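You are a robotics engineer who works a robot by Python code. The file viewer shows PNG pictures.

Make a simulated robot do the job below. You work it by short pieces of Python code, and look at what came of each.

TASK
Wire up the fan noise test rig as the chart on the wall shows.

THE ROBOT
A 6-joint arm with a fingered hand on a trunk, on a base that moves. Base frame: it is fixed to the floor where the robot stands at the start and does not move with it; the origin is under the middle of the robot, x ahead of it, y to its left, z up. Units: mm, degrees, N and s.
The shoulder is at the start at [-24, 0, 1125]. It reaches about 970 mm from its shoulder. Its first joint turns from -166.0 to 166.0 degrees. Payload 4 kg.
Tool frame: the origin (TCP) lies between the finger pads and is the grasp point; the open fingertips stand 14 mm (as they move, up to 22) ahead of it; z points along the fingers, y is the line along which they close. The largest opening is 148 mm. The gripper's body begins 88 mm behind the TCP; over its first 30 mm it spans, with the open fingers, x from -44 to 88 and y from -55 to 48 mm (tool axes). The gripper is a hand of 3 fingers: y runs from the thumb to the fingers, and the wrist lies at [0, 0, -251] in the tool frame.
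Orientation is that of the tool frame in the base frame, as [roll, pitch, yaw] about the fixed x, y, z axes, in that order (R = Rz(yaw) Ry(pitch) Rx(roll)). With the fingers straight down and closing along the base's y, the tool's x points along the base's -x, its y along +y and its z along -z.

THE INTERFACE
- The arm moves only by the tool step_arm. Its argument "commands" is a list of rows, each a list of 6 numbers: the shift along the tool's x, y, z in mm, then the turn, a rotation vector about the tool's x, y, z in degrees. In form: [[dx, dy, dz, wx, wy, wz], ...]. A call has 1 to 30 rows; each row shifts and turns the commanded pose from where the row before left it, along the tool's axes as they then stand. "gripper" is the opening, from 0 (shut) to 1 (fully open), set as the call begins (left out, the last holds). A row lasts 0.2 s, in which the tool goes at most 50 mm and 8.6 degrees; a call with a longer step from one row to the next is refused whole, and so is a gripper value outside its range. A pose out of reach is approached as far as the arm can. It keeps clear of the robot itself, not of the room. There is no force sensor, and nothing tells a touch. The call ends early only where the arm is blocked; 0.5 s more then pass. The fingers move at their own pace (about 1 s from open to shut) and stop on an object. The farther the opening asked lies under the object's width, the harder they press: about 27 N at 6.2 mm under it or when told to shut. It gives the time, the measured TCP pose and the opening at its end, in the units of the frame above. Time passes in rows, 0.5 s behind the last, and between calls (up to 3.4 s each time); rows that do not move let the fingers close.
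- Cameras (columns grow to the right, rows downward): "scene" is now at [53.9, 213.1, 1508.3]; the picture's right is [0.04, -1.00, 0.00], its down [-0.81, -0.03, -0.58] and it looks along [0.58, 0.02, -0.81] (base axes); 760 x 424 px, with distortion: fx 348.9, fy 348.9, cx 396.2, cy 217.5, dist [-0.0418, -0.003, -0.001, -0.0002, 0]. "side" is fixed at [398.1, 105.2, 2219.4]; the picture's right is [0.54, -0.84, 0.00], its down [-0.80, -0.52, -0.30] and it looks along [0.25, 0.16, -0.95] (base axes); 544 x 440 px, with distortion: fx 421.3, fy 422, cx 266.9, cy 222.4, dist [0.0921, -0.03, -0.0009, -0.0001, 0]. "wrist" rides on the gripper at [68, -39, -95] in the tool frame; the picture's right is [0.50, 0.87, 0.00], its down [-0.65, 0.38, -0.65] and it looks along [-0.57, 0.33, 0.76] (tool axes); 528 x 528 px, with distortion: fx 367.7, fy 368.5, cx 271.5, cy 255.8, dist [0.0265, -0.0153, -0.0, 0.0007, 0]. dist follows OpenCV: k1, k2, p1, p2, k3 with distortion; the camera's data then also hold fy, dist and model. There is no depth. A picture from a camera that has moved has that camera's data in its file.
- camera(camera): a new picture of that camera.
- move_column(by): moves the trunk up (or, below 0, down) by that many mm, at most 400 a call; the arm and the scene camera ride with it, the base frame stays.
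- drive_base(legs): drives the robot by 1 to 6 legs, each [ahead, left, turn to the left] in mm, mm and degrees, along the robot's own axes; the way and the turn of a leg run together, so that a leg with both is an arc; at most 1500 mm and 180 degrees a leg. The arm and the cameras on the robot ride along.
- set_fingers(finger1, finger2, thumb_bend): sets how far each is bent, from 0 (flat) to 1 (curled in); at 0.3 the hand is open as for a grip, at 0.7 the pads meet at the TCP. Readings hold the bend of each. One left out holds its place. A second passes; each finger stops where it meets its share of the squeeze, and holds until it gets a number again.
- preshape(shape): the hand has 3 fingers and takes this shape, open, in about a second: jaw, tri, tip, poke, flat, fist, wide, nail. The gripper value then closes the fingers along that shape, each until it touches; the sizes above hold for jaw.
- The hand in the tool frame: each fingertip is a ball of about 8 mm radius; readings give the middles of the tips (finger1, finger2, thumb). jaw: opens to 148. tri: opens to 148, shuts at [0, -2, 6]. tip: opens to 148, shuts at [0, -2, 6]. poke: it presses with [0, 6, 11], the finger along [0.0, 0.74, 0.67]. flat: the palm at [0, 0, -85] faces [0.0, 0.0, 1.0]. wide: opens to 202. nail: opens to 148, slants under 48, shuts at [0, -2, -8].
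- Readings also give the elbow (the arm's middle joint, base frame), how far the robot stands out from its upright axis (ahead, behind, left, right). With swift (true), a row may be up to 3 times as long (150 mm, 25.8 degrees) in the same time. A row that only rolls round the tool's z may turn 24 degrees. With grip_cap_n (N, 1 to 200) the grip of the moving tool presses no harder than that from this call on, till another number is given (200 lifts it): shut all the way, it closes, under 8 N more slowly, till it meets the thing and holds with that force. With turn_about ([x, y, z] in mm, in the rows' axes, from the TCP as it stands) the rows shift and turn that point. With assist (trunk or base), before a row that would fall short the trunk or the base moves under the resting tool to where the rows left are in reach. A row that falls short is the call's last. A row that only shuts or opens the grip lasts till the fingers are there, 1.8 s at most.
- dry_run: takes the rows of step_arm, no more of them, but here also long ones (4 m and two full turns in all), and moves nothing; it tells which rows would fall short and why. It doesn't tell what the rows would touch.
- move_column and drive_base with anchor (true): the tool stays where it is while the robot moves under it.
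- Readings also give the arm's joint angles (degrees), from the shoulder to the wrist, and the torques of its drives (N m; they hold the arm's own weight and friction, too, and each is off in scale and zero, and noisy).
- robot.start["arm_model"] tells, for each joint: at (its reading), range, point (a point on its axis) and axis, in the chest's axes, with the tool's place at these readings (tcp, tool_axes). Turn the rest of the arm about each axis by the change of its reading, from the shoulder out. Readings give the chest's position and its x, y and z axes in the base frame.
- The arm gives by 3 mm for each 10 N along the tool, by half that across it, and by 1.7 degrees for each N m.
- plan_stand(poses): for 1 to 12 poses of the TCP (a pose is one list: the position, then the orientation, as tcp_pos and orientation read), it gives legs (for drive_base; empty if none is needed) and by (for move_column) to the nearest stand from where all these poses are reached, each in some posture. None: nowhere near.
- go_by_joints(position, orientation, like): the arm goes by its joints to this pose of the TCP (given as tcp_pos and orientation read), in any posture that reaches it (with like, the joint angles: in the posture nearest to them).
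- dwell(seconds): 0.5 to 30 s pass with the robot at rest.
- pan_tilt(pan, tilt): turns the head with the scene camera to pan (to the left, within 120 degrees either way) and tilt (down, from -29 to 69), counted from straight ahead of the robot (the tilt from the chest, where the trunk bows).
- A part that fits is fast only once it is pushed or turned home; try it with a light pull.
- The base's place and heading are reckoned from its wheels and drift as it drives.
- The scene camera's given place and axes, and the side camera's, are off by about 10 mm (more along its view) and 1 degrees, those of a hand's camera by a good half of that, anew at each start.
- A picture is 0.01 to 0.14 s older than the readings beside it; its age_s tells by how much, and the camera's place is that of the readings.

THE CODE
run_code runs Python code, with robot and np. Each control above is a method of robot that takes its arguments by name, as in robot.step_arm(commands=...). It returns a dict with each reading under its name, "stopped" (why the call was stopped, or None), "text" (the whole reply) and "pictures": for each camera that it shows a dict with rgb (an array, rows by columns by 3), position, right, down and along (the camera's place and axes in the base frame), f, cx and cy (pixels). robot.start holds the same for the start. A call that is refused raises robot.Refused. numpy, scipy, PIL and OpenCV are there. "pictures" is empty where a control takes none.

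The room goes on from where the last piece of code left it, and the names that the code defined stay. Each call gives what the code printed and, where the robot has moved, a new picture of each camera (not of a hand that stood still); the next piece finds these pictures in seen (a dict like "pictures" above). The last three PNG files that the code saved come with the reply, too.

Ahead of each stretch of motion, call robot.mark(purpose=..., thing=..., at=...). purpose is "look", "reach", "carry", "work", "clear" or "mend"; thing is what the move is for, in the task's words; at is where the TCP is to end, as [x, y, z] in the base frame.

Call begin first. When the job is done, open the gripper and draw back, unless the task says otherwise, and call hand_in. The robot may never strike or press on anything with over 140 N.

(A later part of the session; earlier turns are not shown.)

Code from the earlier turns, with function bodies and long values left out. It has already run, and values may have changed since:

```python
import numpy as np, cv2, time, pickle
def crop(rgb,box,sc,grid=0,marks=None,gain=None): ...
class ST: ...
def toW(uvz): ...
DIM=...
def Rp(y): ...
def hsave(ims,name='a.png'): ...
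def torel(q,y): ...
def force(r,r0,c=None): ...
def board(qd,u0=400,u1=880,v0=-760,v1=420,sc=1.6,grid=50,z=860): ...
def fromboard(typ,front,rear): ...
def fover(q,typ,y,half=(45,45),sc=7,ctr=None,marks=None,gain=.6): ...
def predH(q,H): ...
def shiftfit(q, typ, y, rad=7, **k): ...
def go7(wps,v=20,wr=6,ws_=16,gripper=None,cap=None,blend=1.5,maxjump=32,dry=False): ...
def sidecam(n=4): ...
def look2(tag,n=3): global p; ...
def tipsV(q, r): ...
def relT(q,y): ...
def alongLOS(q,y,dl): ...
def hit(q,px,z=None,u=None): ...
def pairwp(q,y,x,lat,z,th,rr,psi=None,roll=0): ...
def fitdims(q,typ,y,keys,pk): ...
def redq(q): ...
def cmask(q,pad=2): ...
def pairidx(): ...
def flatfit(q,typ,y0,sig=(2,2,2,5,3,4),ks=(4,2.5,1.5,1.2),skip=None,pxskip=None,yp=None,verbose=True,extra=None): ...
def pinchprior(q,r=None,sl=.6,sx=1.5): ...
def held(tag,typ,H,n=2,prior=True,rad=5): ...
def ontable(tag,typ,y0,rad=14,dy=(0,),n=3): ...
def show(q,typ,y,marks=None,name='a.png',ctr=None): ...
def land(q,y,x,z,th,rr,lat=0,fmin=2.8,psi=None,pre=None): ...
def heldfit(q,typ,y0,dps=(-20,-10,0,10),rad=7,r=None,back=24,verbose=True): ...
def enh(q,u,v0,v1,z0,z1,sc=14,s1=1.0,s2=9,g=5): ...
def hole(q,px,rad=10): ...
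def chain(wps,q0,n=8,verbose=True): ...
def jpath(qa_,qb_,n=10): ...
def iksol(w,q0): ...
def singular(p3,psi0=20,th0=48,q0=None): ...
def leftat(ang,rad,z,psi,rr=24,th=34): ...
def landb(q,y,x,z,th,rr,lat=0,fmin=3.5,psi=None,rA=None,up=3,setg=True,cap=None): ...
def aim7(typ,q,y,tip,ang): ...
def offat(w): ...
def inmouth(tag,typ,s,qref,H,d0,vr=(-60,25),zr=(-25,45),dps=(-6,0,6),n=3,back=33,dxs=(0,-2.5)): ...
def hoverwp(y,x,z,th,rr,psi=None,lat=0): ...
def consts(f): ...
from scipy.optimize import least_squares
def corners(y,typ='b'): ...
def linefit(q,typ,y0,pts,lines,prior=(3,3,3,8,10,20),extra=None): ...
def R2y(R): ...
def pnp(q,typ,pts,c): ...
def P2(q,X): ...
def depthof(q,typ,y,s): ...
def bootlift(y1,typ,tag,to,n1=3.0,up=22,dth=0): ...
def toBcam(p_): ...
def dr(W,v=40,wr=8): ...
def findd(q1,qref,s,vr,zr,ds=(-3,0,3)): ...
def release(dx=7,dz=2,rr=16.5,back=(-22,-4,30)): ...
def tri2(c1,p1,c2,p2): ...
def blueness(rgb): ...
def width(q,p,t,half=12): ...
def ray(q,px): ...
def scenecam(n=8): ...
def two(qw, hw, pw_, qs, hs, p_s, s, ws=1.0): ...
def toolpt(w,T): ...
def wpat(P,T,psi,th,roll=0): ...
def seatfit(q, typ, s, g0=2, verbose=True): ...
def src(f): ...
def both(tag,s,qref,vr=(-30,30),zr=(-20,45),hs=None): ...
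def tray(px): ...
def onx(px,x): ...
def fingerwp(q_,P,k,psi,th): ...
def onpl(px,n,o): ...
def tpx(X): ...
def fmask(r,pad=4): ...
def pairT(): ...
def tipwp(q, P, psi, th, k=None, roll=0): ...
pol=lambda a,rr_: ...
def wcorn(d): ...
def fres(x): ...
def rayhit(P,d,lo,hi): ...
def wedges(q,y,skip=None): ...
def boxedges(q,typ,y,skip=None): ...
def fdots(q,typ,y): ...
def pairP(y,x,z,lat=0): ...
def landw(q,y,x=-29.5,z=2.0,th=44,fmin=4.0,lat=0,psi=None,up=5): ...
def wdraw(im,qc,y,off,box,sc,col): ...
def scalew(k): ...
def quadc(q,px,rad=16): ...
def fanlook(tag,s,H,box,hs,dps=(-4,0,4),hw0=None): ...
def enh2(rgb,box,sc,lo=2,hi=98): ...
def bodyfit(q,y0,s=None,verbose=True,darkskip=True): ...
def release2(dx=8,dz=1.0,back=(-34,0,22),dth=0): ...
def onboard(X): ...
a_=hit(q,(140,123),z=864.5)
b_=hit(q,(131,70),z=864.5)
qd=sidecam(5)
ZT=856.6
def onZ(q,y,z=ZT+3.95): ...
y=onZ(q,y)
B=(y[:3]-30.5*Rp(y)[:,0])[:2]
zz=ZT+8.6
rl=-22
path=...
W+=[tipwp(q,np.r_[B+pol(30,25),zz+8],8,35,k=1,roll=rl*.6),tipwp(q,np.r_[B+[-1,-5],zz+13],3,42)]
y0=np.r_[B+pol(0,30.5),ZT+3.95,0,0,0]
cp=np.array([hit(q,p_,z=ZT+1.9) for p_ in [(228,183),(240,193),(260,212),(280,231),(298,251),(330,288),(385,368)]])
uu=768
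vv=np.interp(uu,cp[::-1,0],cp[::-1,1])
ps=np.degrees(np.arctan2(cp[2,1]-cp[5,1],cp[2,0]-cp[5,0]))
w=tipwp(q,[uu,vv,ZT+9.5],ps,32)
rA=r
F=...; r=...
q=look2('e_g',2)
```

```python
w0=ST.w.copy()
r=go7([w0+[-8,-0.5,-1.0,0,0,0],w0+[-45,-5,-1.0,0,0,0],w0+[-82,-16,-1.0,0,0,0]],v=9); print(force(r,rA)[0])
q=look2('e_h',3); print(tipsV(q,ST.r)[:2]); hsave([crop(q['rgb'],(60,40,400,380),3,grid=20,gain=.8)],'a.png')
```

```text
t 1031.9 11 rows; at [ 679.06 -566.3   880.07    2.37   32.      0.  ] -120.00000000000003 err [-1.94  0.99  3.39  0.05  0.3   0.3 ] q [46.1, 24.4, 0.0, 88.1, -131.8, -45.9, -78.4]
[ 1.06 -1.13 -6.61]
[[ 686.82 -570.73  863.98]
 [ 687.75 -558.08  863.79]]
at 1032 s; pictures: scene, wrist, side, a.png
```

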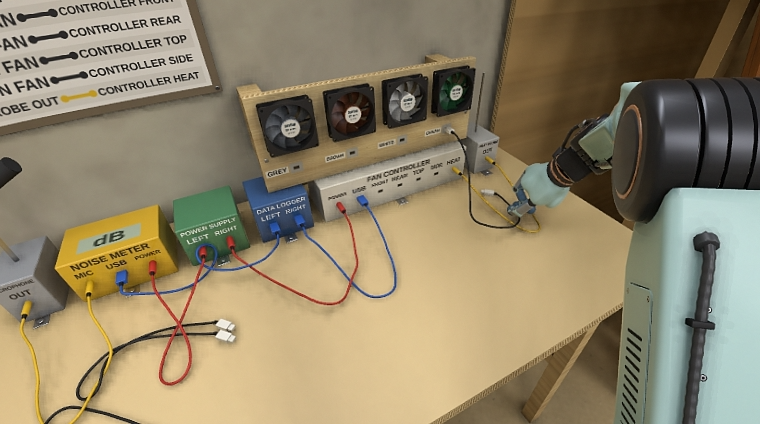

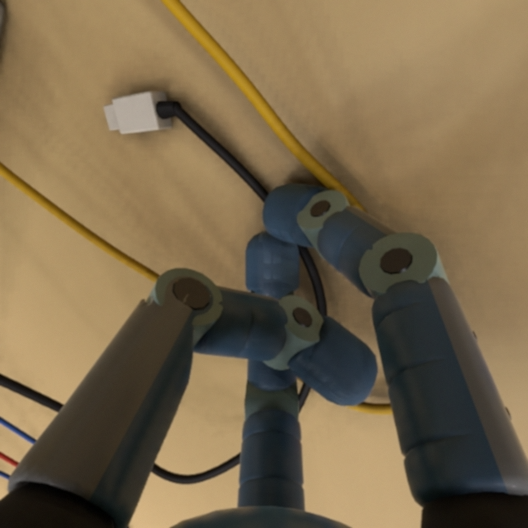

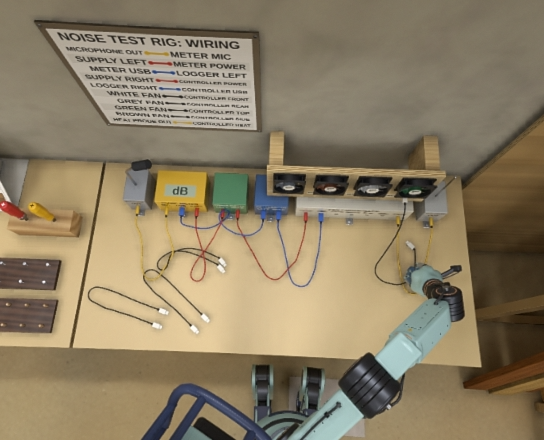

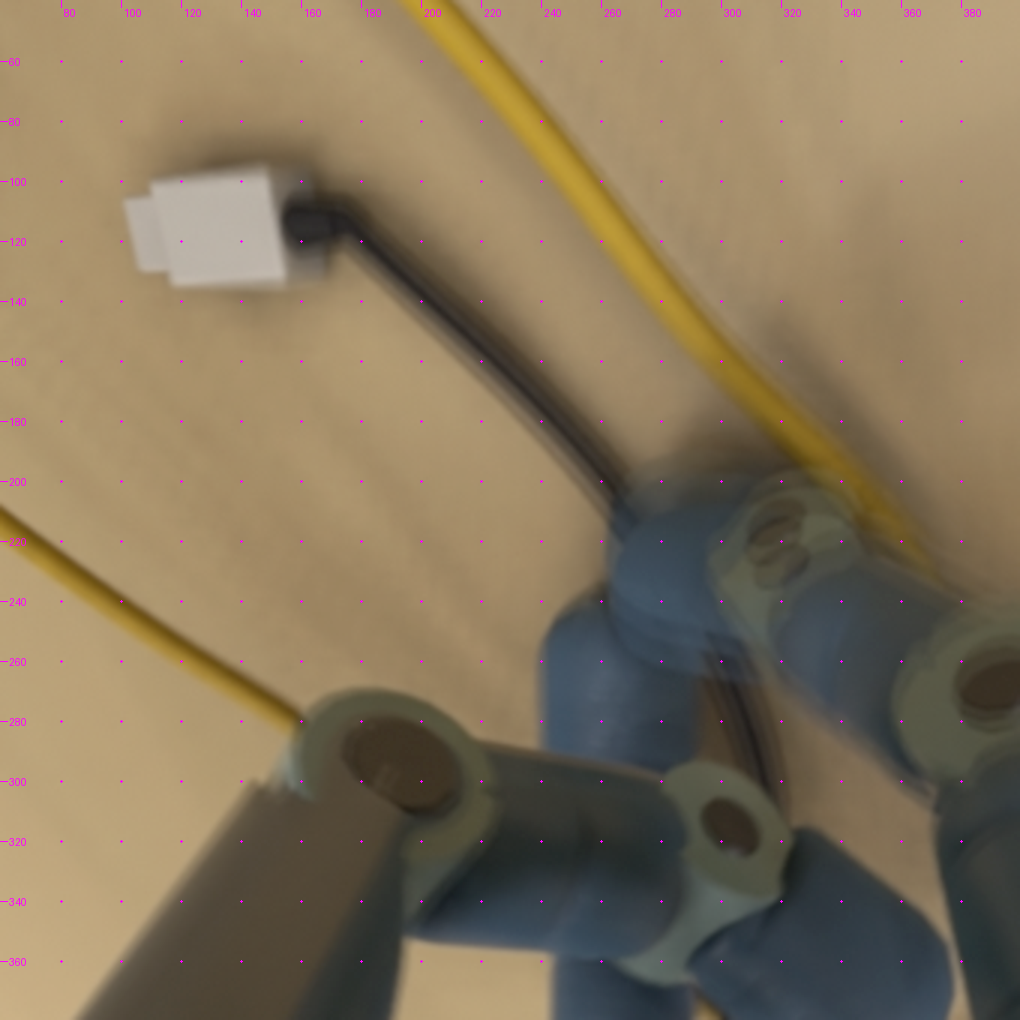

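```python
r=go7([ST.w+[0,0,6,0,0,0],ST.w+[22,4,20,10,4,0]],v=[3,8],wr=5); print(r['fingertips'])
r=robot.set_fingers(finger1=.665,finger2=.665); ST.r=r; print(r['fingertips'])
q=look2('e_i',3); qd=sidecam(5); hsave([crop(q['rgb'],(60,40,400,380),3,grid=20,gain=.8),board(qd,590,860,-660,-420,3.5,20)],'a.png')
```

```text
t 1034.5 7 rows; at [ 701.06 -562.3   900.07   12.37   36.      0.  ] -120.00000000000003 err [-1.01 -0.98  0.93  0.15 -0.3  -0.1 ] q [46.7, 27.3, 0.0, 81.4, -128.8, -53.6, -86.8]
[[6.7, 3.7, 6.3], [-8.1, 4.0, 5.7], [0.0, 27.9, -41.2]]
[[12.7, 6.5, 7.0], [-13.8, 7.9, 5.5], [0.3, 28.4, -39.7]]
at 1036 s; pictures: scene, wrist, side, a.png
```

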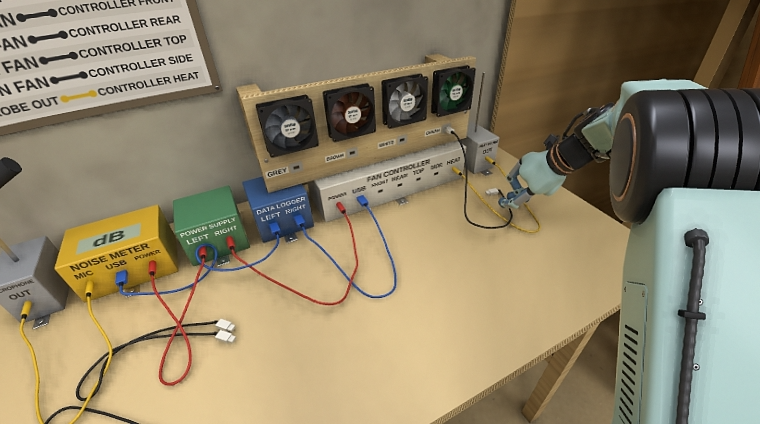

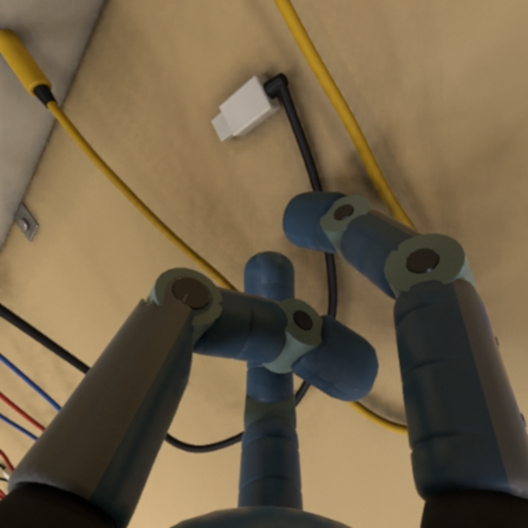

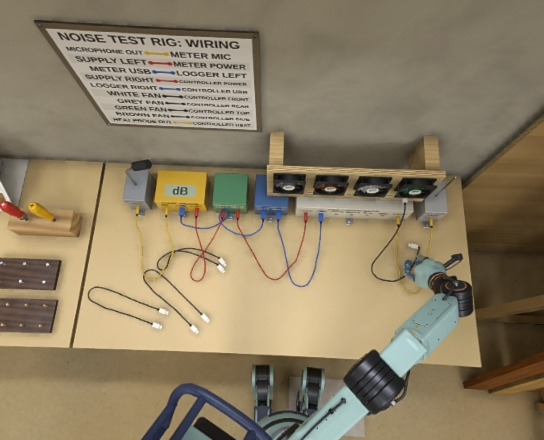

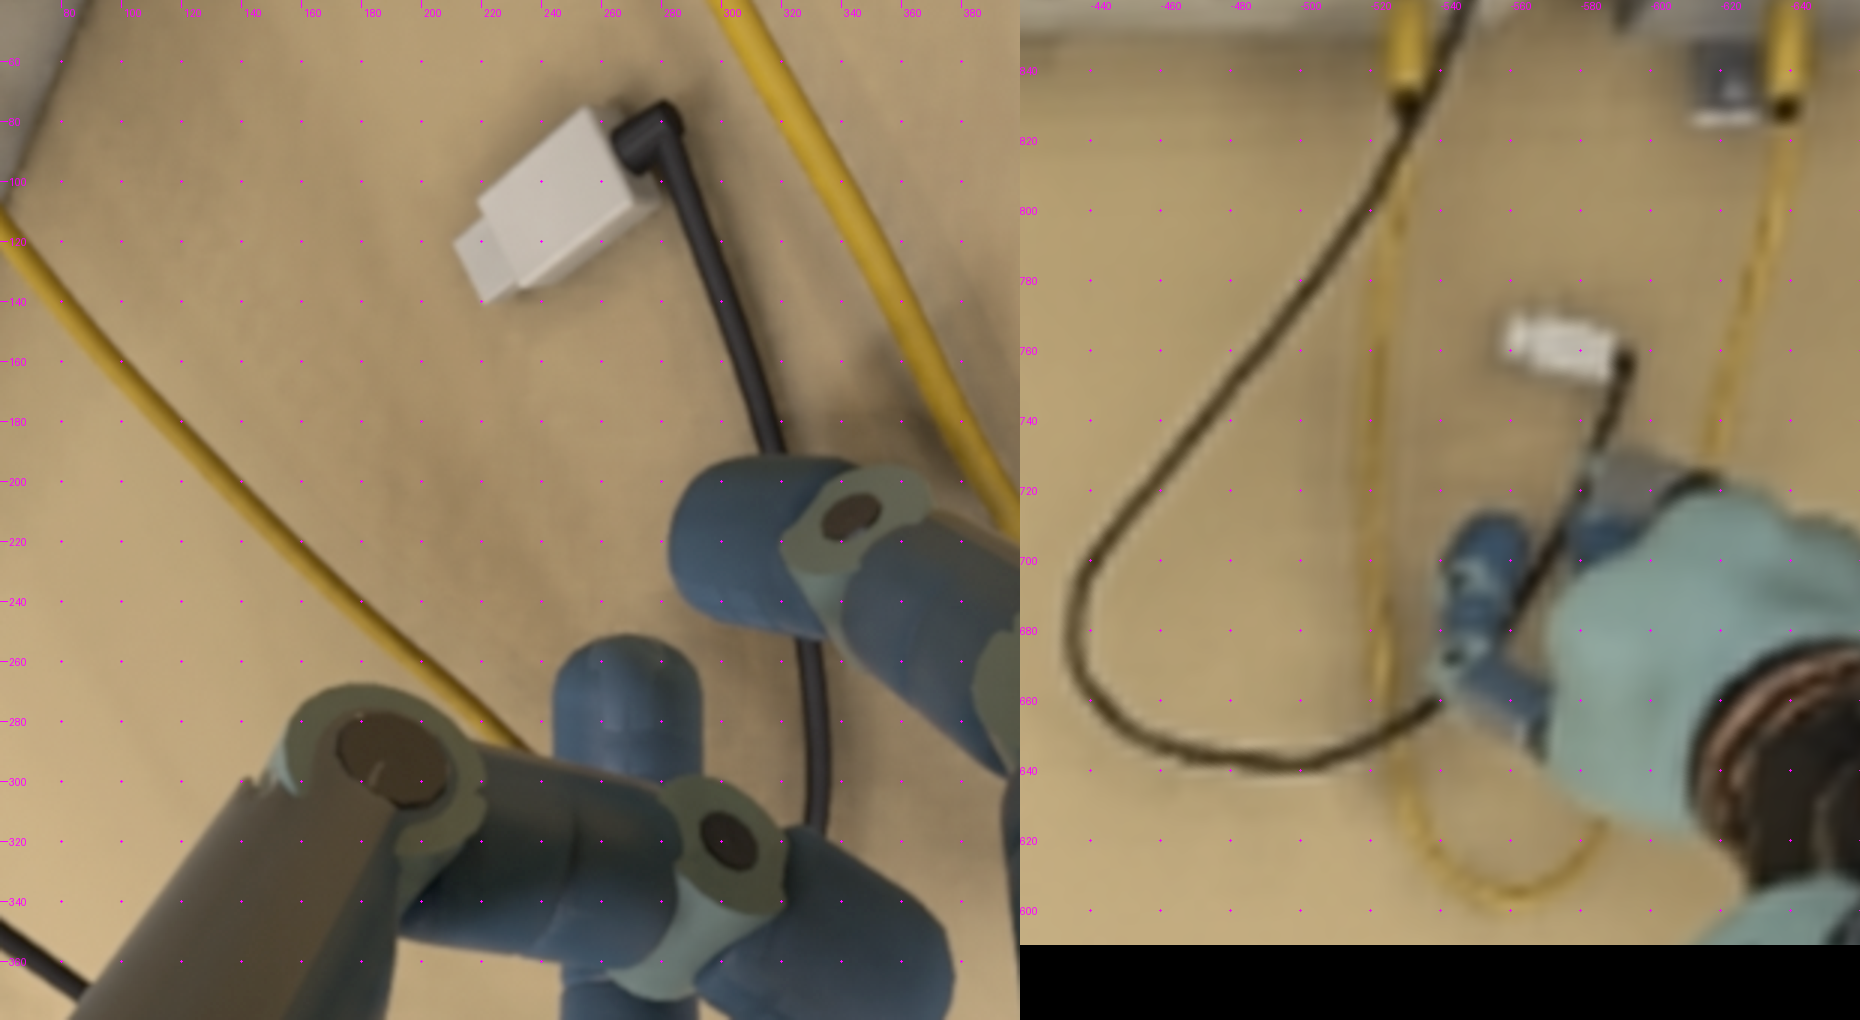

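```python
a_=hit(q,(226,121),z=ZT+7.9); b_=hit(q,(263,91),z=ZT+7.9); y0=np.r_[a_[:2],ZT+3.95,np.degrees(np.arctan2(*(a_-b_)[[1,0]])),0,0]
y=onZ(q,shiftfit(q,'w',y0,rad=5,sig=(3,3,3,6,.7,1),pxskip=cmask(q))); B=(y[:3]-30.5*Rp(y)[:,0])[:2]; print(y,B); a0_=y[3]
zz=ZT+8.3; rl=-22
path=[(a0_+30,36,zz+10,18),(a0_+25,35.5,zz,18),(a0_+5,34,zz,17),(a0_-15,32.5,zz,14),(a0_-35,31,zz,10),(a0_-52,29.5,zz,6),(22,29,zz,4),(20,29,zz,4)]
W=[tipwp(q,np.r_[B+pol(a,rr_),z_],ps,34,k=1,roll=rl) for a,rr_,z_,ps in path]
W+=[tipwp(q,np.r_[B+pol(30,28),zz+8],4,36,k=1,roll=rl*.6),tipwp(q,np.r_[B+[-4,3],zz+14],2,40)]
go7(W,v=5,wr=5,dry=True)
robot.mark(purpose="work", thing=ST.thing, at=list(np.round(toW(W[-3][:3]),0)))
r=go7(W,v=[10,4,5,5,5,5,4,1.5,5,7],wr=6,blend=.7); rA=r
q=look2('e_j',4); y0=np.r_[B+pol(0,30.5),ZT+3.95,0,0,0]; show(q,'w',y0)
```

```text
flat [ 764.97 -564.47  858.08   78.28    0.28   -1.89] +- [0.23 0.27 0.48 0.28 0.59 0.65] n 90 med 0.17
[ 763.85 -565.63  860.55   78.28    0.28   -1.89] [ 757.65 -595.49]
dry 29 0.0 6.3 [[46, 27, 82, -129, -52, -88], [44, 26, 83, -130, -45, -92], [42, 25, 85, -130, -38, -97], [40, 25, 86, -128, -32, -101], [39, 26, 85, -129, -31, -99], [37, 28, 82, -134, -29, -91], [36, 29, 79, -143, -27, -78], [38, 31, 75, -140, -34, -73], [41, 31, 75, -133, -40, -76], [44, 31, 75, -127, -45, -78]] [  45.   31.    0.   76. -126.  -46.  -78.]
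t 1040.9 24 rows; at [ 746.55 -590.99  899.75    2.     40.      0.  ] -120.00000000000003 err [-1.7  -0.65  1.07  0.32  0.1   0.2 ] q [44.9, 31.3, 0.0, 75.6, -125.8, -46.7, -78.5]
at 1041 s; pictures: scene, wrist, side, a.png
```

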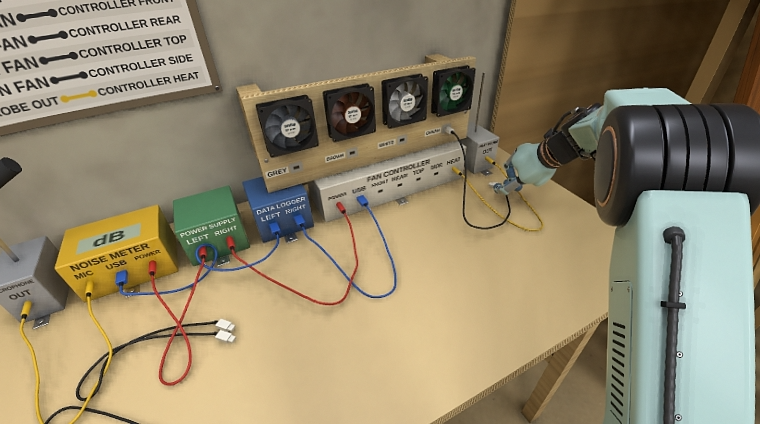

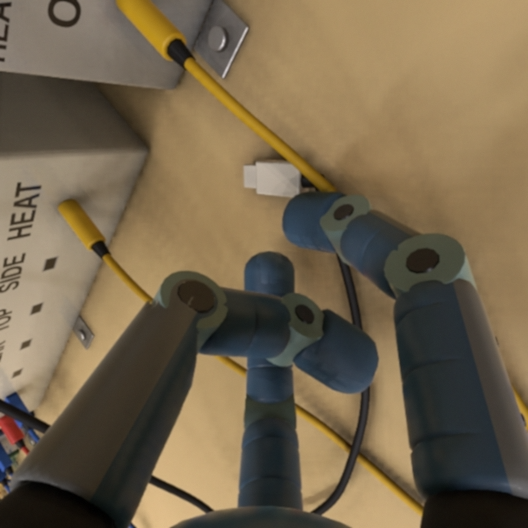

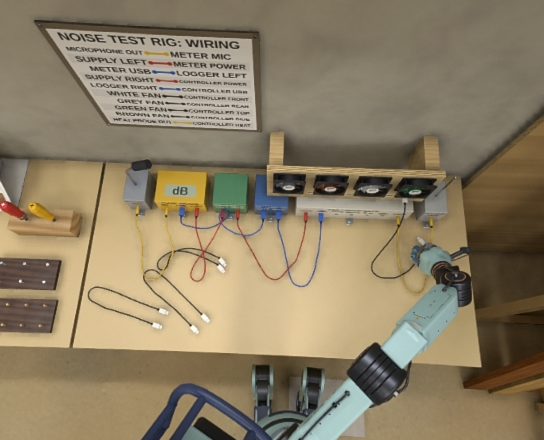

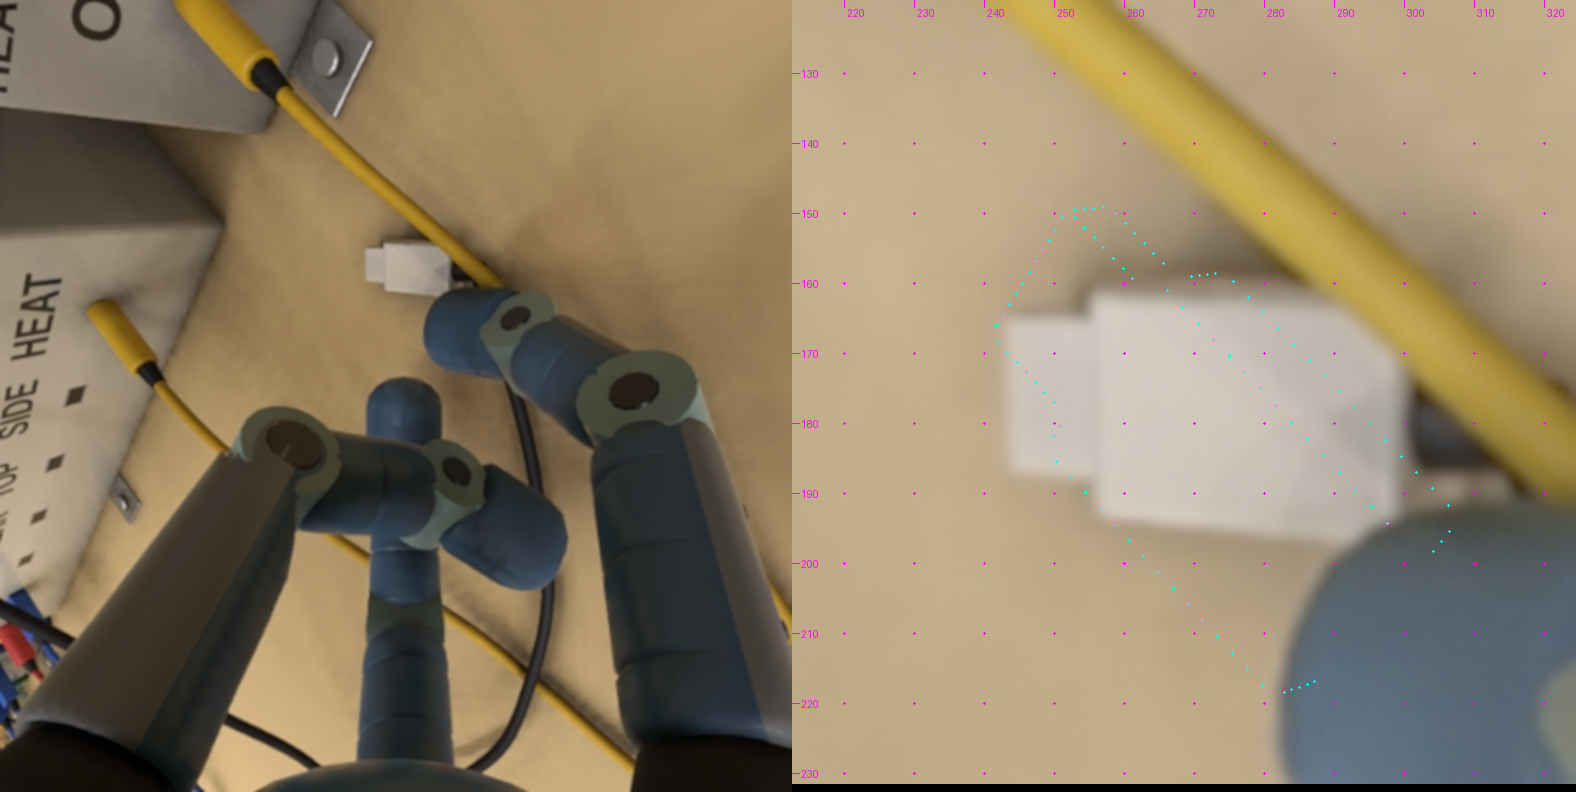

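```python
def ymask(q):
    a=cv2.GaussianBlur(q['rgb'].astype(np.float32),(0,0),.7); m=((a[...,2]<a[...,0]*.45)&(a[...,0]>70)).astype(np.uint8); m=cv2.dilate(m,np.ones((5,5),np.uint8)); c=cmask(q)
    return lambda U: c(U)|(m[np.clip(np.round(U[:,1]).astype(int),0,527),np.clip(np.round(U[:,0]).astype(int),0,527)]>0)
def tfit(q,front,rear,rad=5):
    a_=hit(q,front,z=ZT+7.9); b_=hit(q,rear,z=ZT+7.9); y0=np.r_[a_[:2],ZT+3.95,np.degrees(np.arctan2(*(a_-b_)[[1,0]])),0,0]
    return onZ(q,shiftfit(q,'w',y0,rad=rad,sig=(3,3,3,6,.7,1),pxskip=ymask(q)))
y=tfit(q,(255.5,177.5),(299,180)); B=(y[:3]-30.5*Rp(y)[:,0])[:2]; print(y,B,tipsV(q,ST.r)[:2])
cp=np.array([hit(q,p_,z=ZT+2.5) for p_ in [(343,262),(355,310),(365,390)]]); print(cp)
hd=np.degrees(np.arctan2(B[1]-cp[0,1],B[0]-cp[0,0])); print(hd)
C0=B-pol(hd,7.5); ps=-8
W=[tipwp(q,np.r_[C0,ZT+14],ps,38),tipwp(q,np.r_[C0,ZT+7.8],ps,38),tipwp(q,np.r_[C0+[-1,12],ZT+7.8],ps+2,38),tipwp(q,np.r_[C0+[-1,23],ZT+7.8],ps+4,38)]
go7(W,v=4,wr=5,dry=True)
robot.mark(purpose="reach", thing=ST.thing, at=list(np.round(toW(W[-1][:3]),0)))
r=go7(W[:1],v=5,wr=5); rA=r
r=go7(W[1:],v=[3,4,4],wr=5,blend=.6); print(force(r,rA)[0])
q=look2('e_k',3); print(tipsV(q,ST.r)[:2]); hsave([crop(q['rgb'],(140,110,380,350),4,grid=20,gain=.8)],'a.png')
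```

```text
flat [ 789.17 -590.17  855.6    38.84    0.22    4.03] +- [0.4  0.45 0.78 0.31 0.66 0.97] n 72 med 0.22
[ 787.19 -592.67  860.55   38.84    0.22    4.03] [ 763.43 -611.8 ] [[ 755.26 -604.09  880.06]
 [ 752.15 -577.7   880.4 ]]
[[ 734.19 -593.39  859.1 ]
 [ 716.05 -581.7   859.1 ]
 [ 686.64 -556.96  859.1 ]]
-32.18284526451384
dry 13 0.0 3.0 [[44, 31, 76, -127, -46, -77], [44, 31, 76, -128, -44, -74], [44, 31, 76, -129, -43, -71], [43, 31, 76, -130, -41, -68], [43, 32, 75, -132, -40, -65], [43, 32, 76, -132, -39, -65], [43, 32, 76, -132, -39, -66], [43, 32, 76, -131, -39, -66], [43, 31, 77, -131, -39, -67], [42, 31, 78, -130, -40, -68], [42, 31, 78, -130, -40, -69], [42, 30, 78, -130, -40, -70], [42, 30, 79, -129, -40, -70]] [  42.   30.    0.   79. -129.  -40.  -70.]
t 1042.4 5 rows; at [ 750.66 -606.38  890.43   -8.     38.      0.  ] -120.00000000000003 err [-1.88 -0.3   1.48  0.02  0.    0.3 ] q [43.1, 31.6, 0.0, 75.4, -132.0, -40.1, -64.8]
t 1044.8 9 rows; at [ 749.62 -583.98  884.23   -4.     38.      0.  ] -120.00000000000003 err [-3.02 -1.01  0.18 -0.18  0.    0.1 ] q [42.3, 30.1, 0.0, 79.0, -129.1, -40.1, -70.6]
[ 0.61  1.04 -0.59]
[[ 754.27 -599.5   862.03]
 [ 756.11 -573.27  862.66]]
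at 1045 s; pictures: scene, wrist, side, a.png
```

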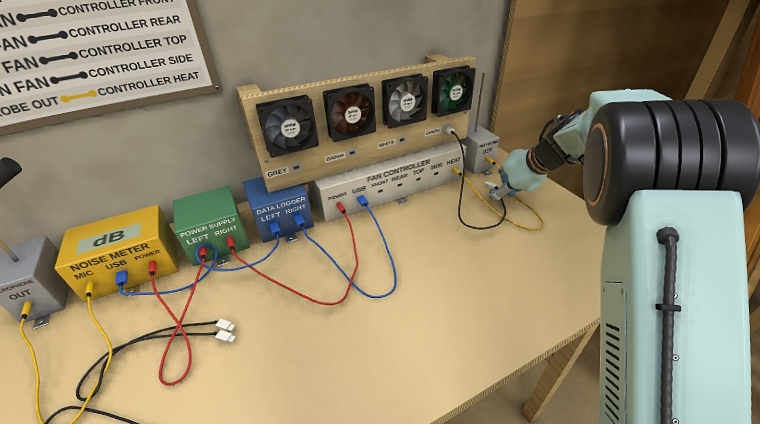

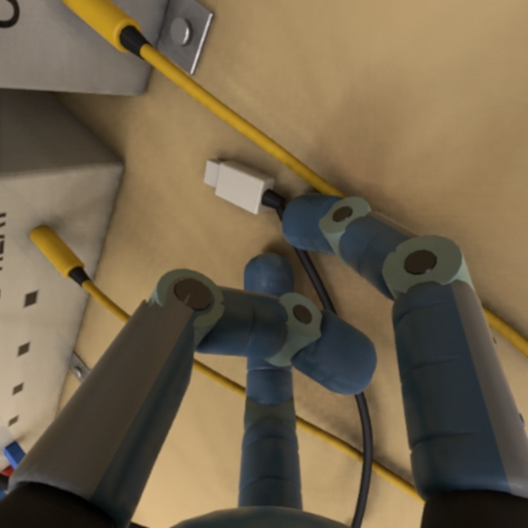

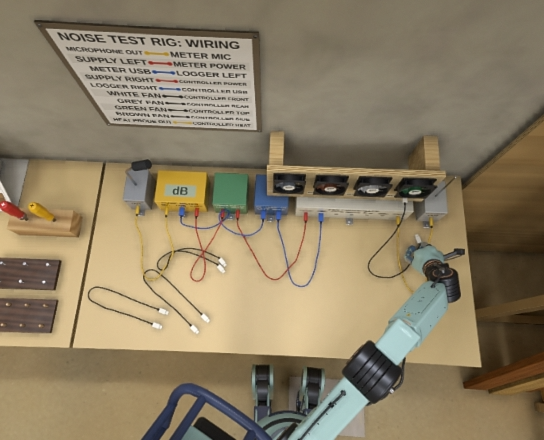

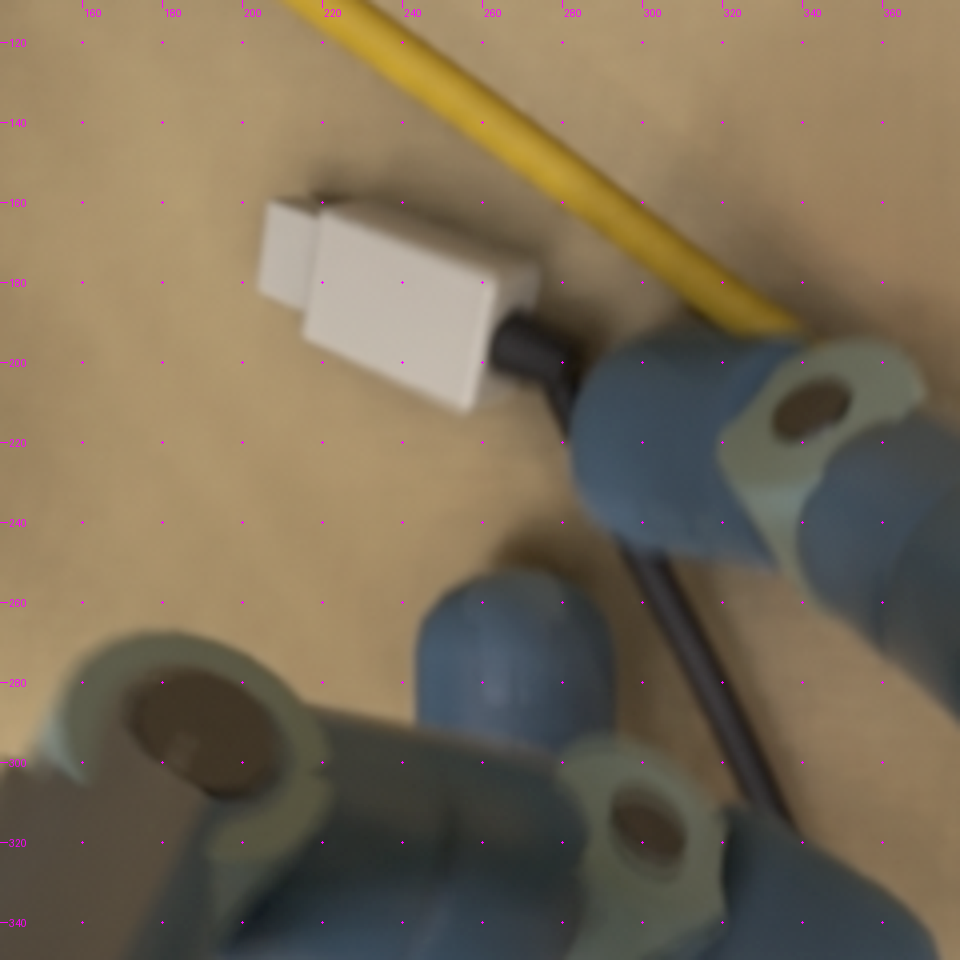

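```python
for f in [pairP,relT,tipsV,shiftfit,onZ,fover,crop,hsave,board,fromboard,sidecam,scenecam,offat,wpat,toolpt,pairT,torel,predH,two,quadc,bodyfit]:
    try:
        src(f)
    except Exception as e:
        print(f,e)
q=look2('e_k',4)
y=tfit(q,(217.5,178),(260,196)); print(y); relT(q,y)
from PIL import Image
Image.fromarray(q['rgb']).resize((1056,1056),Image.LANCZOS).save('b.png')
hsave([fover(q,'w',y,half=(90,70),sc=7,ctr=np.array([270,205]),gain=.9)],'a.png')
```

```text
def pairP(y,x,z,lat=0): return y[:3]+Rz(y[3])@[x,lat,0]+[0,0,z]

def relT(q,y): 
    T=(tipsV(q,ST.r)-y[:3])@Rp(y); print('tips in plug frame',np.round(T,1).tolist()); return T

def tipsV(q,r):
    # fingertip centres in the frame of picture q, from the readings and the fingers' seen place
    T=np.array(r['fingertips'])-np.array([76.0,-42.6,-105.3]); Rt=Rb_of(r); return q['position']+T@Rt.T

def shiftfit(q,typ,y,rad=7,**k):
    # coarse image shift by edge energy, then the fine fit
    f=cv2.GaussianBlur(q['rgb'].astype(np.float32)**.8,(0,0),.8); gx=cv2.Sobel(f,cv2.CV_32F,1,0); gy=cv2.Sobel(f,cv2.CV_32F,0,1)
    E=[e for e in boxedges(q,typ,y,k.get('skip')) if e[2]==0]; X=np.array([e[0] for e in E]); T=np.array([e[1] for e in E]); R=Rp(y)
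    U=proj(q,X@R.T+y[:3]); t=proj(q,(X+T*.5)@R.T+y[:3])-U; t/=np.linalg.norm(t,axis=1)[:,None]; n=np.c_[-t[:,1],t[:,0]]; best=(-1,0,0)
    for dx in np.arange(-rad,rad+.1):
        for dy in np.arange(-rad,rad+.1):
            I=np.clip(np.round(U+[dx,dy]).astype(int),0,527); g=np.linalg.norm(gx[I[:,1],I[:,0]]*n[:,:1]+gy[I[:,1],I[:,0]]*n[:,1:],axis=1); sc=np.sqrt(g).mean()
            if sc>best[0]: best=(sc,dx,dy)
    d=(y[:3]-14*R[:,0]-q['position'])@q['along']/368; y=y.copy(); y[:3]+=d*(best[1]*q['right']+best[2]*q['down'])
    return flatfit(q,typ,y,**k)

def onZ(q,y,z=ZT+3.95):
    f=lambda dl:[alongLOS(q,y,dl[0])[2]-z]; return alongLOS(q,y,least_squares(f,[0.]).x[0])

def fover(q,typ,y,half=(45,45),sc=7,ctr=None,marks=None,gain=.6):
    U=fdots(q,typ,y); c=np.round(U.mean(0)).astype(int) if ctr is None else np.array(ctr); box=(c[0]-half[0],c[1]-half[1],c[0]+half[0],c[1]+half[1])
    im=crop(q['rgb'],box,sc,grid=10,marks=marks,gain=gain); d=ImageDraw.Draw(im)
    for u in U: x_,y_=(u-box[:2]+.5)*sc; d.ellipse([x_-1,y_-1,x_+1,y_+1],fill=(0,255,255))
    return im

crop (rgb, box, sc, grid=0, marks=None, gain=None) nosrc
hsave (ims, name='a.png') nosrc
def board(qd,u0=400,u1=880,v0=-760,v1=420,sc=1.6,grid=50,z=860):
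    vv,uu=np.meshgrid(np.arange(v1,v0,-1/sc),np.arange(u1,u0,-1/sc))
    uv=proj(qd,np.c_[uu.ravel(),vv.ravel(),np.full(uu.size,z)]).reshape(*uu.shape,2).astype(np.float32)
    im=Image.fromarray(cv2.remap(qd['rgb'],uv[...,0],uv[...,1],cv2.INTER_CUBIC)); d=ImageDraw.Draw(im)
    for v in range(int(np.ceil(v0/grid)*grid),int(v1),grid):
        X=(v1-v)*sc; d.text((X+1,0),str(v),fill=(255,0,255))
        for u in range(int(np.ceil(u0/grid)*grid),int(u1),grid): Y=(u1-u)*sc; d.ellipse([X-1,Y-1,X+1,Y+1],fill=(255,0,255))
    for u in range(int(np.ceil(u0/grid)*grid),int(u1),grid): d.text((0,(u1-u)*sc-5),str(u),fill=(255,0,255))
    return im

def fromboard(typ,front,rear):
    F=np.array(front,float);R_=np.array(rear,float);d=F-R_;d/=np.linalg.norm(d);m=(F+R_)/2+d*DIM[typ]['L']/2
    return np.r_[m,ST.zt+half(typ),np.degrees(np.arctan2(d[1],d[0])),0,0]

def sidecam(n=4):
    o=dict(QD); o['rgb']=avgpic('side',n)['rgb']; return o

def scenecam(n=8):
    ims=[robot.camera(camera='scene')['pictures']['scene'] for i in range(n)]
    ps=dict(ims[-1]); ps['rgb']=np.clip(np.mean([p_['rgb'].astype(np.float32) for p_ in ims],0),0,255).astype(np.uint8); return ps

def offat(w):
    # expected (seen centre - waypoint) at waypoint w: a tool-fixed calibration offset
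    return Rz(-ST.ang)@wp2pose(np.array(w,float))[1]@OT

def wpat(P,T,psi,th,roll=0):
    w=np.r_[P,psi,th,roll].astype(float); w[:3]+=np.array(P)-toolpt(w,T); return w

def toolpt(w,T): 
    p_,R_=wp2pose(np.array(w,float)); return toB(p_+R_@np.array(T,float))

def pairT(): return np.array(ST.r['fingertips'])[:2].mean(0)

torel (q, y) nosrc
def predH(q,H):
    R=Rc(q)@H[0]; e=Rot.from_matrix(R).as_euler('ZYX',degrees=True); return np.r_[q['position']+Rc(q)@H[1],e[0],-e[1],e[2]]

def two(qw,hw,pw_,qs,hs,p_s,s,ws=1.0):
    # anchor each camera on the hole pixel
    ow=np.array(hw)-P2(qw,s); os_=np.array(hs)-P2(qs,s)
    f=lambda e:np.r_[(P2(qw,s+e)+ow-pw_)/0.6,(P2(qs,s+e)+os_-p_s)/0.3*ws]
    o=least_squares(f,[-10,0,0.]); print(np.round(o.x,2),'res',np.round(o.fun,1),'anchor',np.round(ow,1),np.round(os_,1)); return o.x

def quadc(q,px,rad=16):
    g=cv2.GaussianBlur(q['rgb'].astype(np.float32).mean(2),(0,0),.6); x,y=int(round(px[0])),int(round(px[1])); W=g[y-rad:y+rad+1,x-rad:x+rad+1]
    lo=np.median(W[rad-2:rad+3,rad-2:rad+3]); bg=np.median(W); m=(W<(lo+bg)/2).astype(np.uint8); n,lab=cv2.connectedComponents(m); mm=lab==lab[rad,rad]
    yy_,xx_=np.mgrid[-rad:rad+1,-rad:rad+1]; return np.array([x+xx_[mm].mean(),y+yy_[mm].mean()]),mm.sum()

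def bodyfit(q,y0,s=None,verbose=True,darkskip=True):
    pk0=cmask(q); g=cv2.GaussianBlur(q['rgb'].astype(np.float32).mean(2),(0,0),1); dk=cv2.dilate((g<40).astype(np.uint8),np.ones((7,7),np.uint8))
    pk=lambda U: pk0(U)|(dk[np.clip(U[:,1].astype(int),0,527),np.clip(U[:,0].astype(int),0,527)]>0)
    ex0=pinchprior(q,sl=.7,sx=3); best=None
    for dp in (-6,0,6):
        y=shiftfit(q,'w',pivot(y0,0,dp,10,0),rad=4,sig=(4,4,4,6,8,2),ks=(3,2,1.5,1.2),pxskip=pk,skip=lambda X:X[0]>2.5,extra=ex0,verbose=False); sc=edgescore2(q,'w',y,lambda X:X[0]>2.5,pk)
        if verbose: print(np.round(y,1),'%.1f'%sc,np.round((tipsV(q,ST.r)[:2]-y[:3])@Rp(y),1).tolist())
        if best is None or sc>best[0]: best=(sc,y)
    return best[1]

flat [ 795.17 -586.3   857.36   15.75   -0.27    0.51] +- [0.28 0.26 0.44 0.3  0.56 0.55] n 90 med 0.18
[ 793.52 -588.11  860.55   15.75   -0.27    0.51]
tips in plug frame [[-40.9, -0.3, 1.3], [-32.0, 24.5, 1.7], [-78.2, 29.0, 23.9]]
at 1045 s; pictures: b.png, a.png
```

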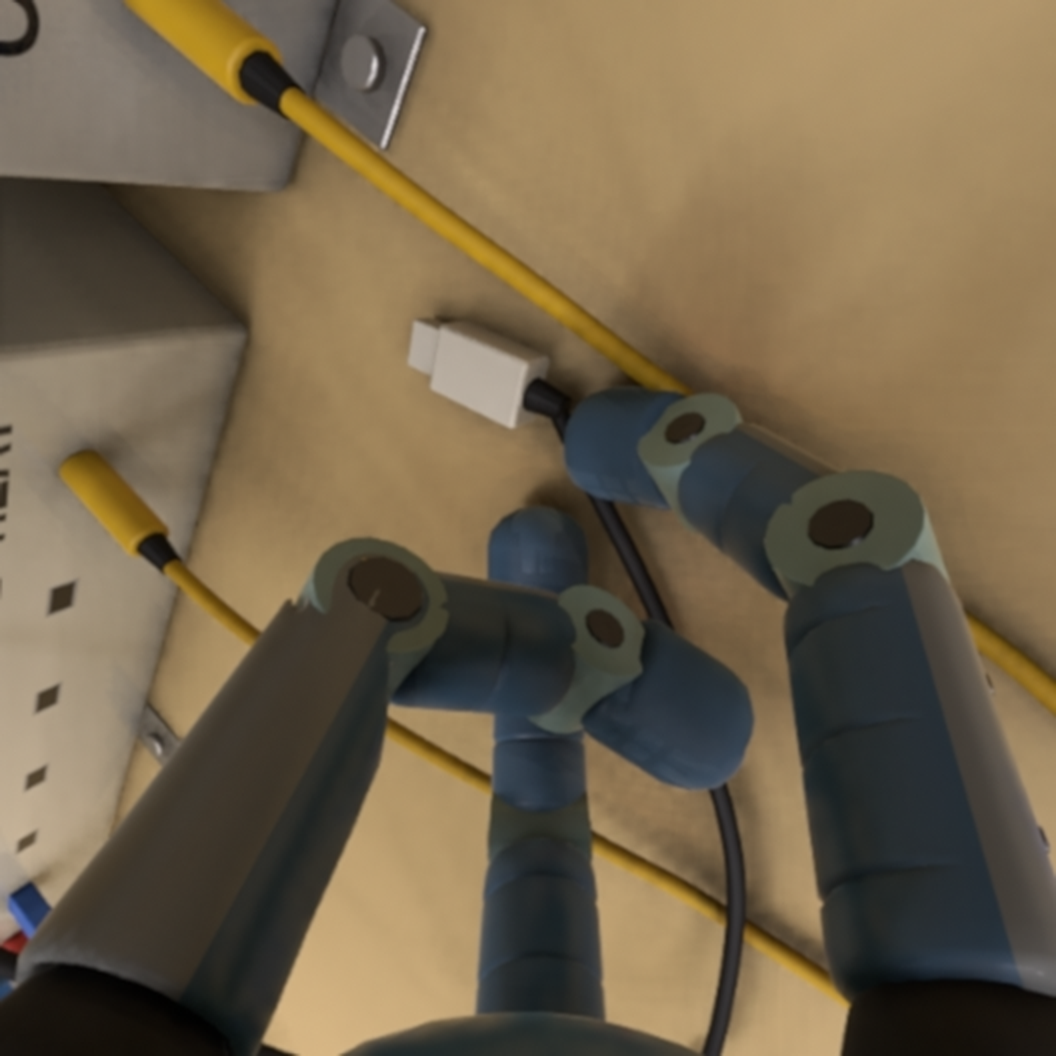

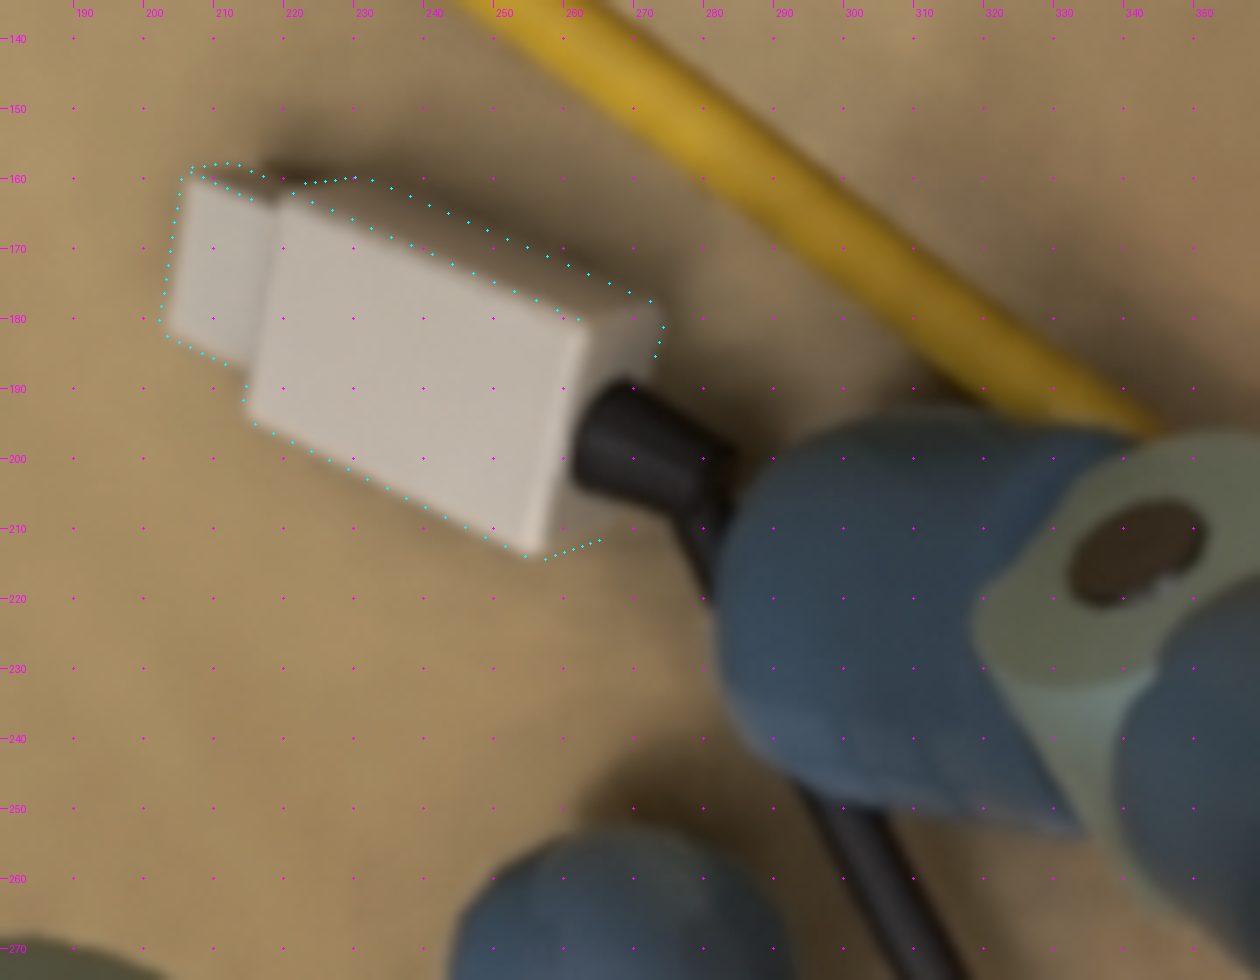

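```python
for px in [(281,204),(279,212),(283,222),(299,250),(313,277),(329,310),(362,398),(368,450),(359,525)]:
    P=hit(q,px,z=ZT+(3.9 if px==(281,204) else 1.9)); print(px,np.round(P,1),np.round((P-y[:3])@Rp(y),1))
print(DIM['w']); print(tipsV(q,ST.r)); print(force(ST.r,rA))
```

```text
(281, 204) [ 764.9 -596.1  860.5] [-29.7   0.1  -0.2]
(279, 212) [ 764.7 -591.8  858.5] [-28.7   4.3  -2.2]
(283, 222) [ 761.1 -589.5  858.5] [-31.6   7.4  -2.3]
(299, 250) [ 749.3 -584.6  858.5] [-41.6  15.4  -2.4]
(313, 277) [ 738.4 -579.4  858.5] [-50.7  23.3  -2.5]
(329, 310) [ 725.4 -572.7  858.5] [-61.4  33.3  -2.6]
(362, 398) [ 692.8 -551.2  858.5] [-86.9  62.9  -3. ]
(368, 450) [ 675.8 -532.4  858.5] [-98.2  85.5  -3.3]
(359, 525) [ 652.1 -493.3  858.5] [-110.3  129.6   -3.7]
{'kind': 'f', 'L': 22.6227, 'W': 14.358699999999999, 'H': 7.9540999999999995, 'Lp': 8.367299999999998, 'Wp': 10.329999999999998, 'Hp': 4.648499999999999, 'Lb': 7.7, 'rb': 3.3, 'rb2': 2.7, 'rr': 0.8}
[[ 754.27 -599.5   862.03]
 [ 756.11 -573.27  862.66]
 [ 710.55 -581.61  885.1 ]]
(array([ 0.61,  1.04, -0.59]), array([ 0.03, -0.04,  0.03,  0.01,  0.  ,  0.03]))
at 1045 s; pictures: none, as the robot has not moved
```

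```python
robot.mark(purpose='reach',thing=ST.thing,at=list(np.round(toW(ST.w[:3]+[5,9,0]),0)))
r=go7([ST.w+[4,8.5,0,0,0,0]],v=2.5); print(force(r,rA)[0],r['fingertips'][:2])
q=look2('e_l',4)
hsave([crop(q['rgb'],(170,120,350,280),7,grid=10,gain=.9)],'a.png')
```

```text
t 1046.5 5 rows; at [ 753.62 -575.48  884.23   -4.     38.      0.  ] -120.00000000000003 err [-2.35 -0.9   1.98 -0.18  0.    0.2 ] q [41.4, 29.7, 0.0, 79.5, -129.4, -39.4, -69.9]
[ 0.68  0.66 -0.41] [[12.2, 7.7, 6.3], [-13.1, 7.9, 5.7]]
at 1046 s; pictures: scene, wrist, side, a.png
```

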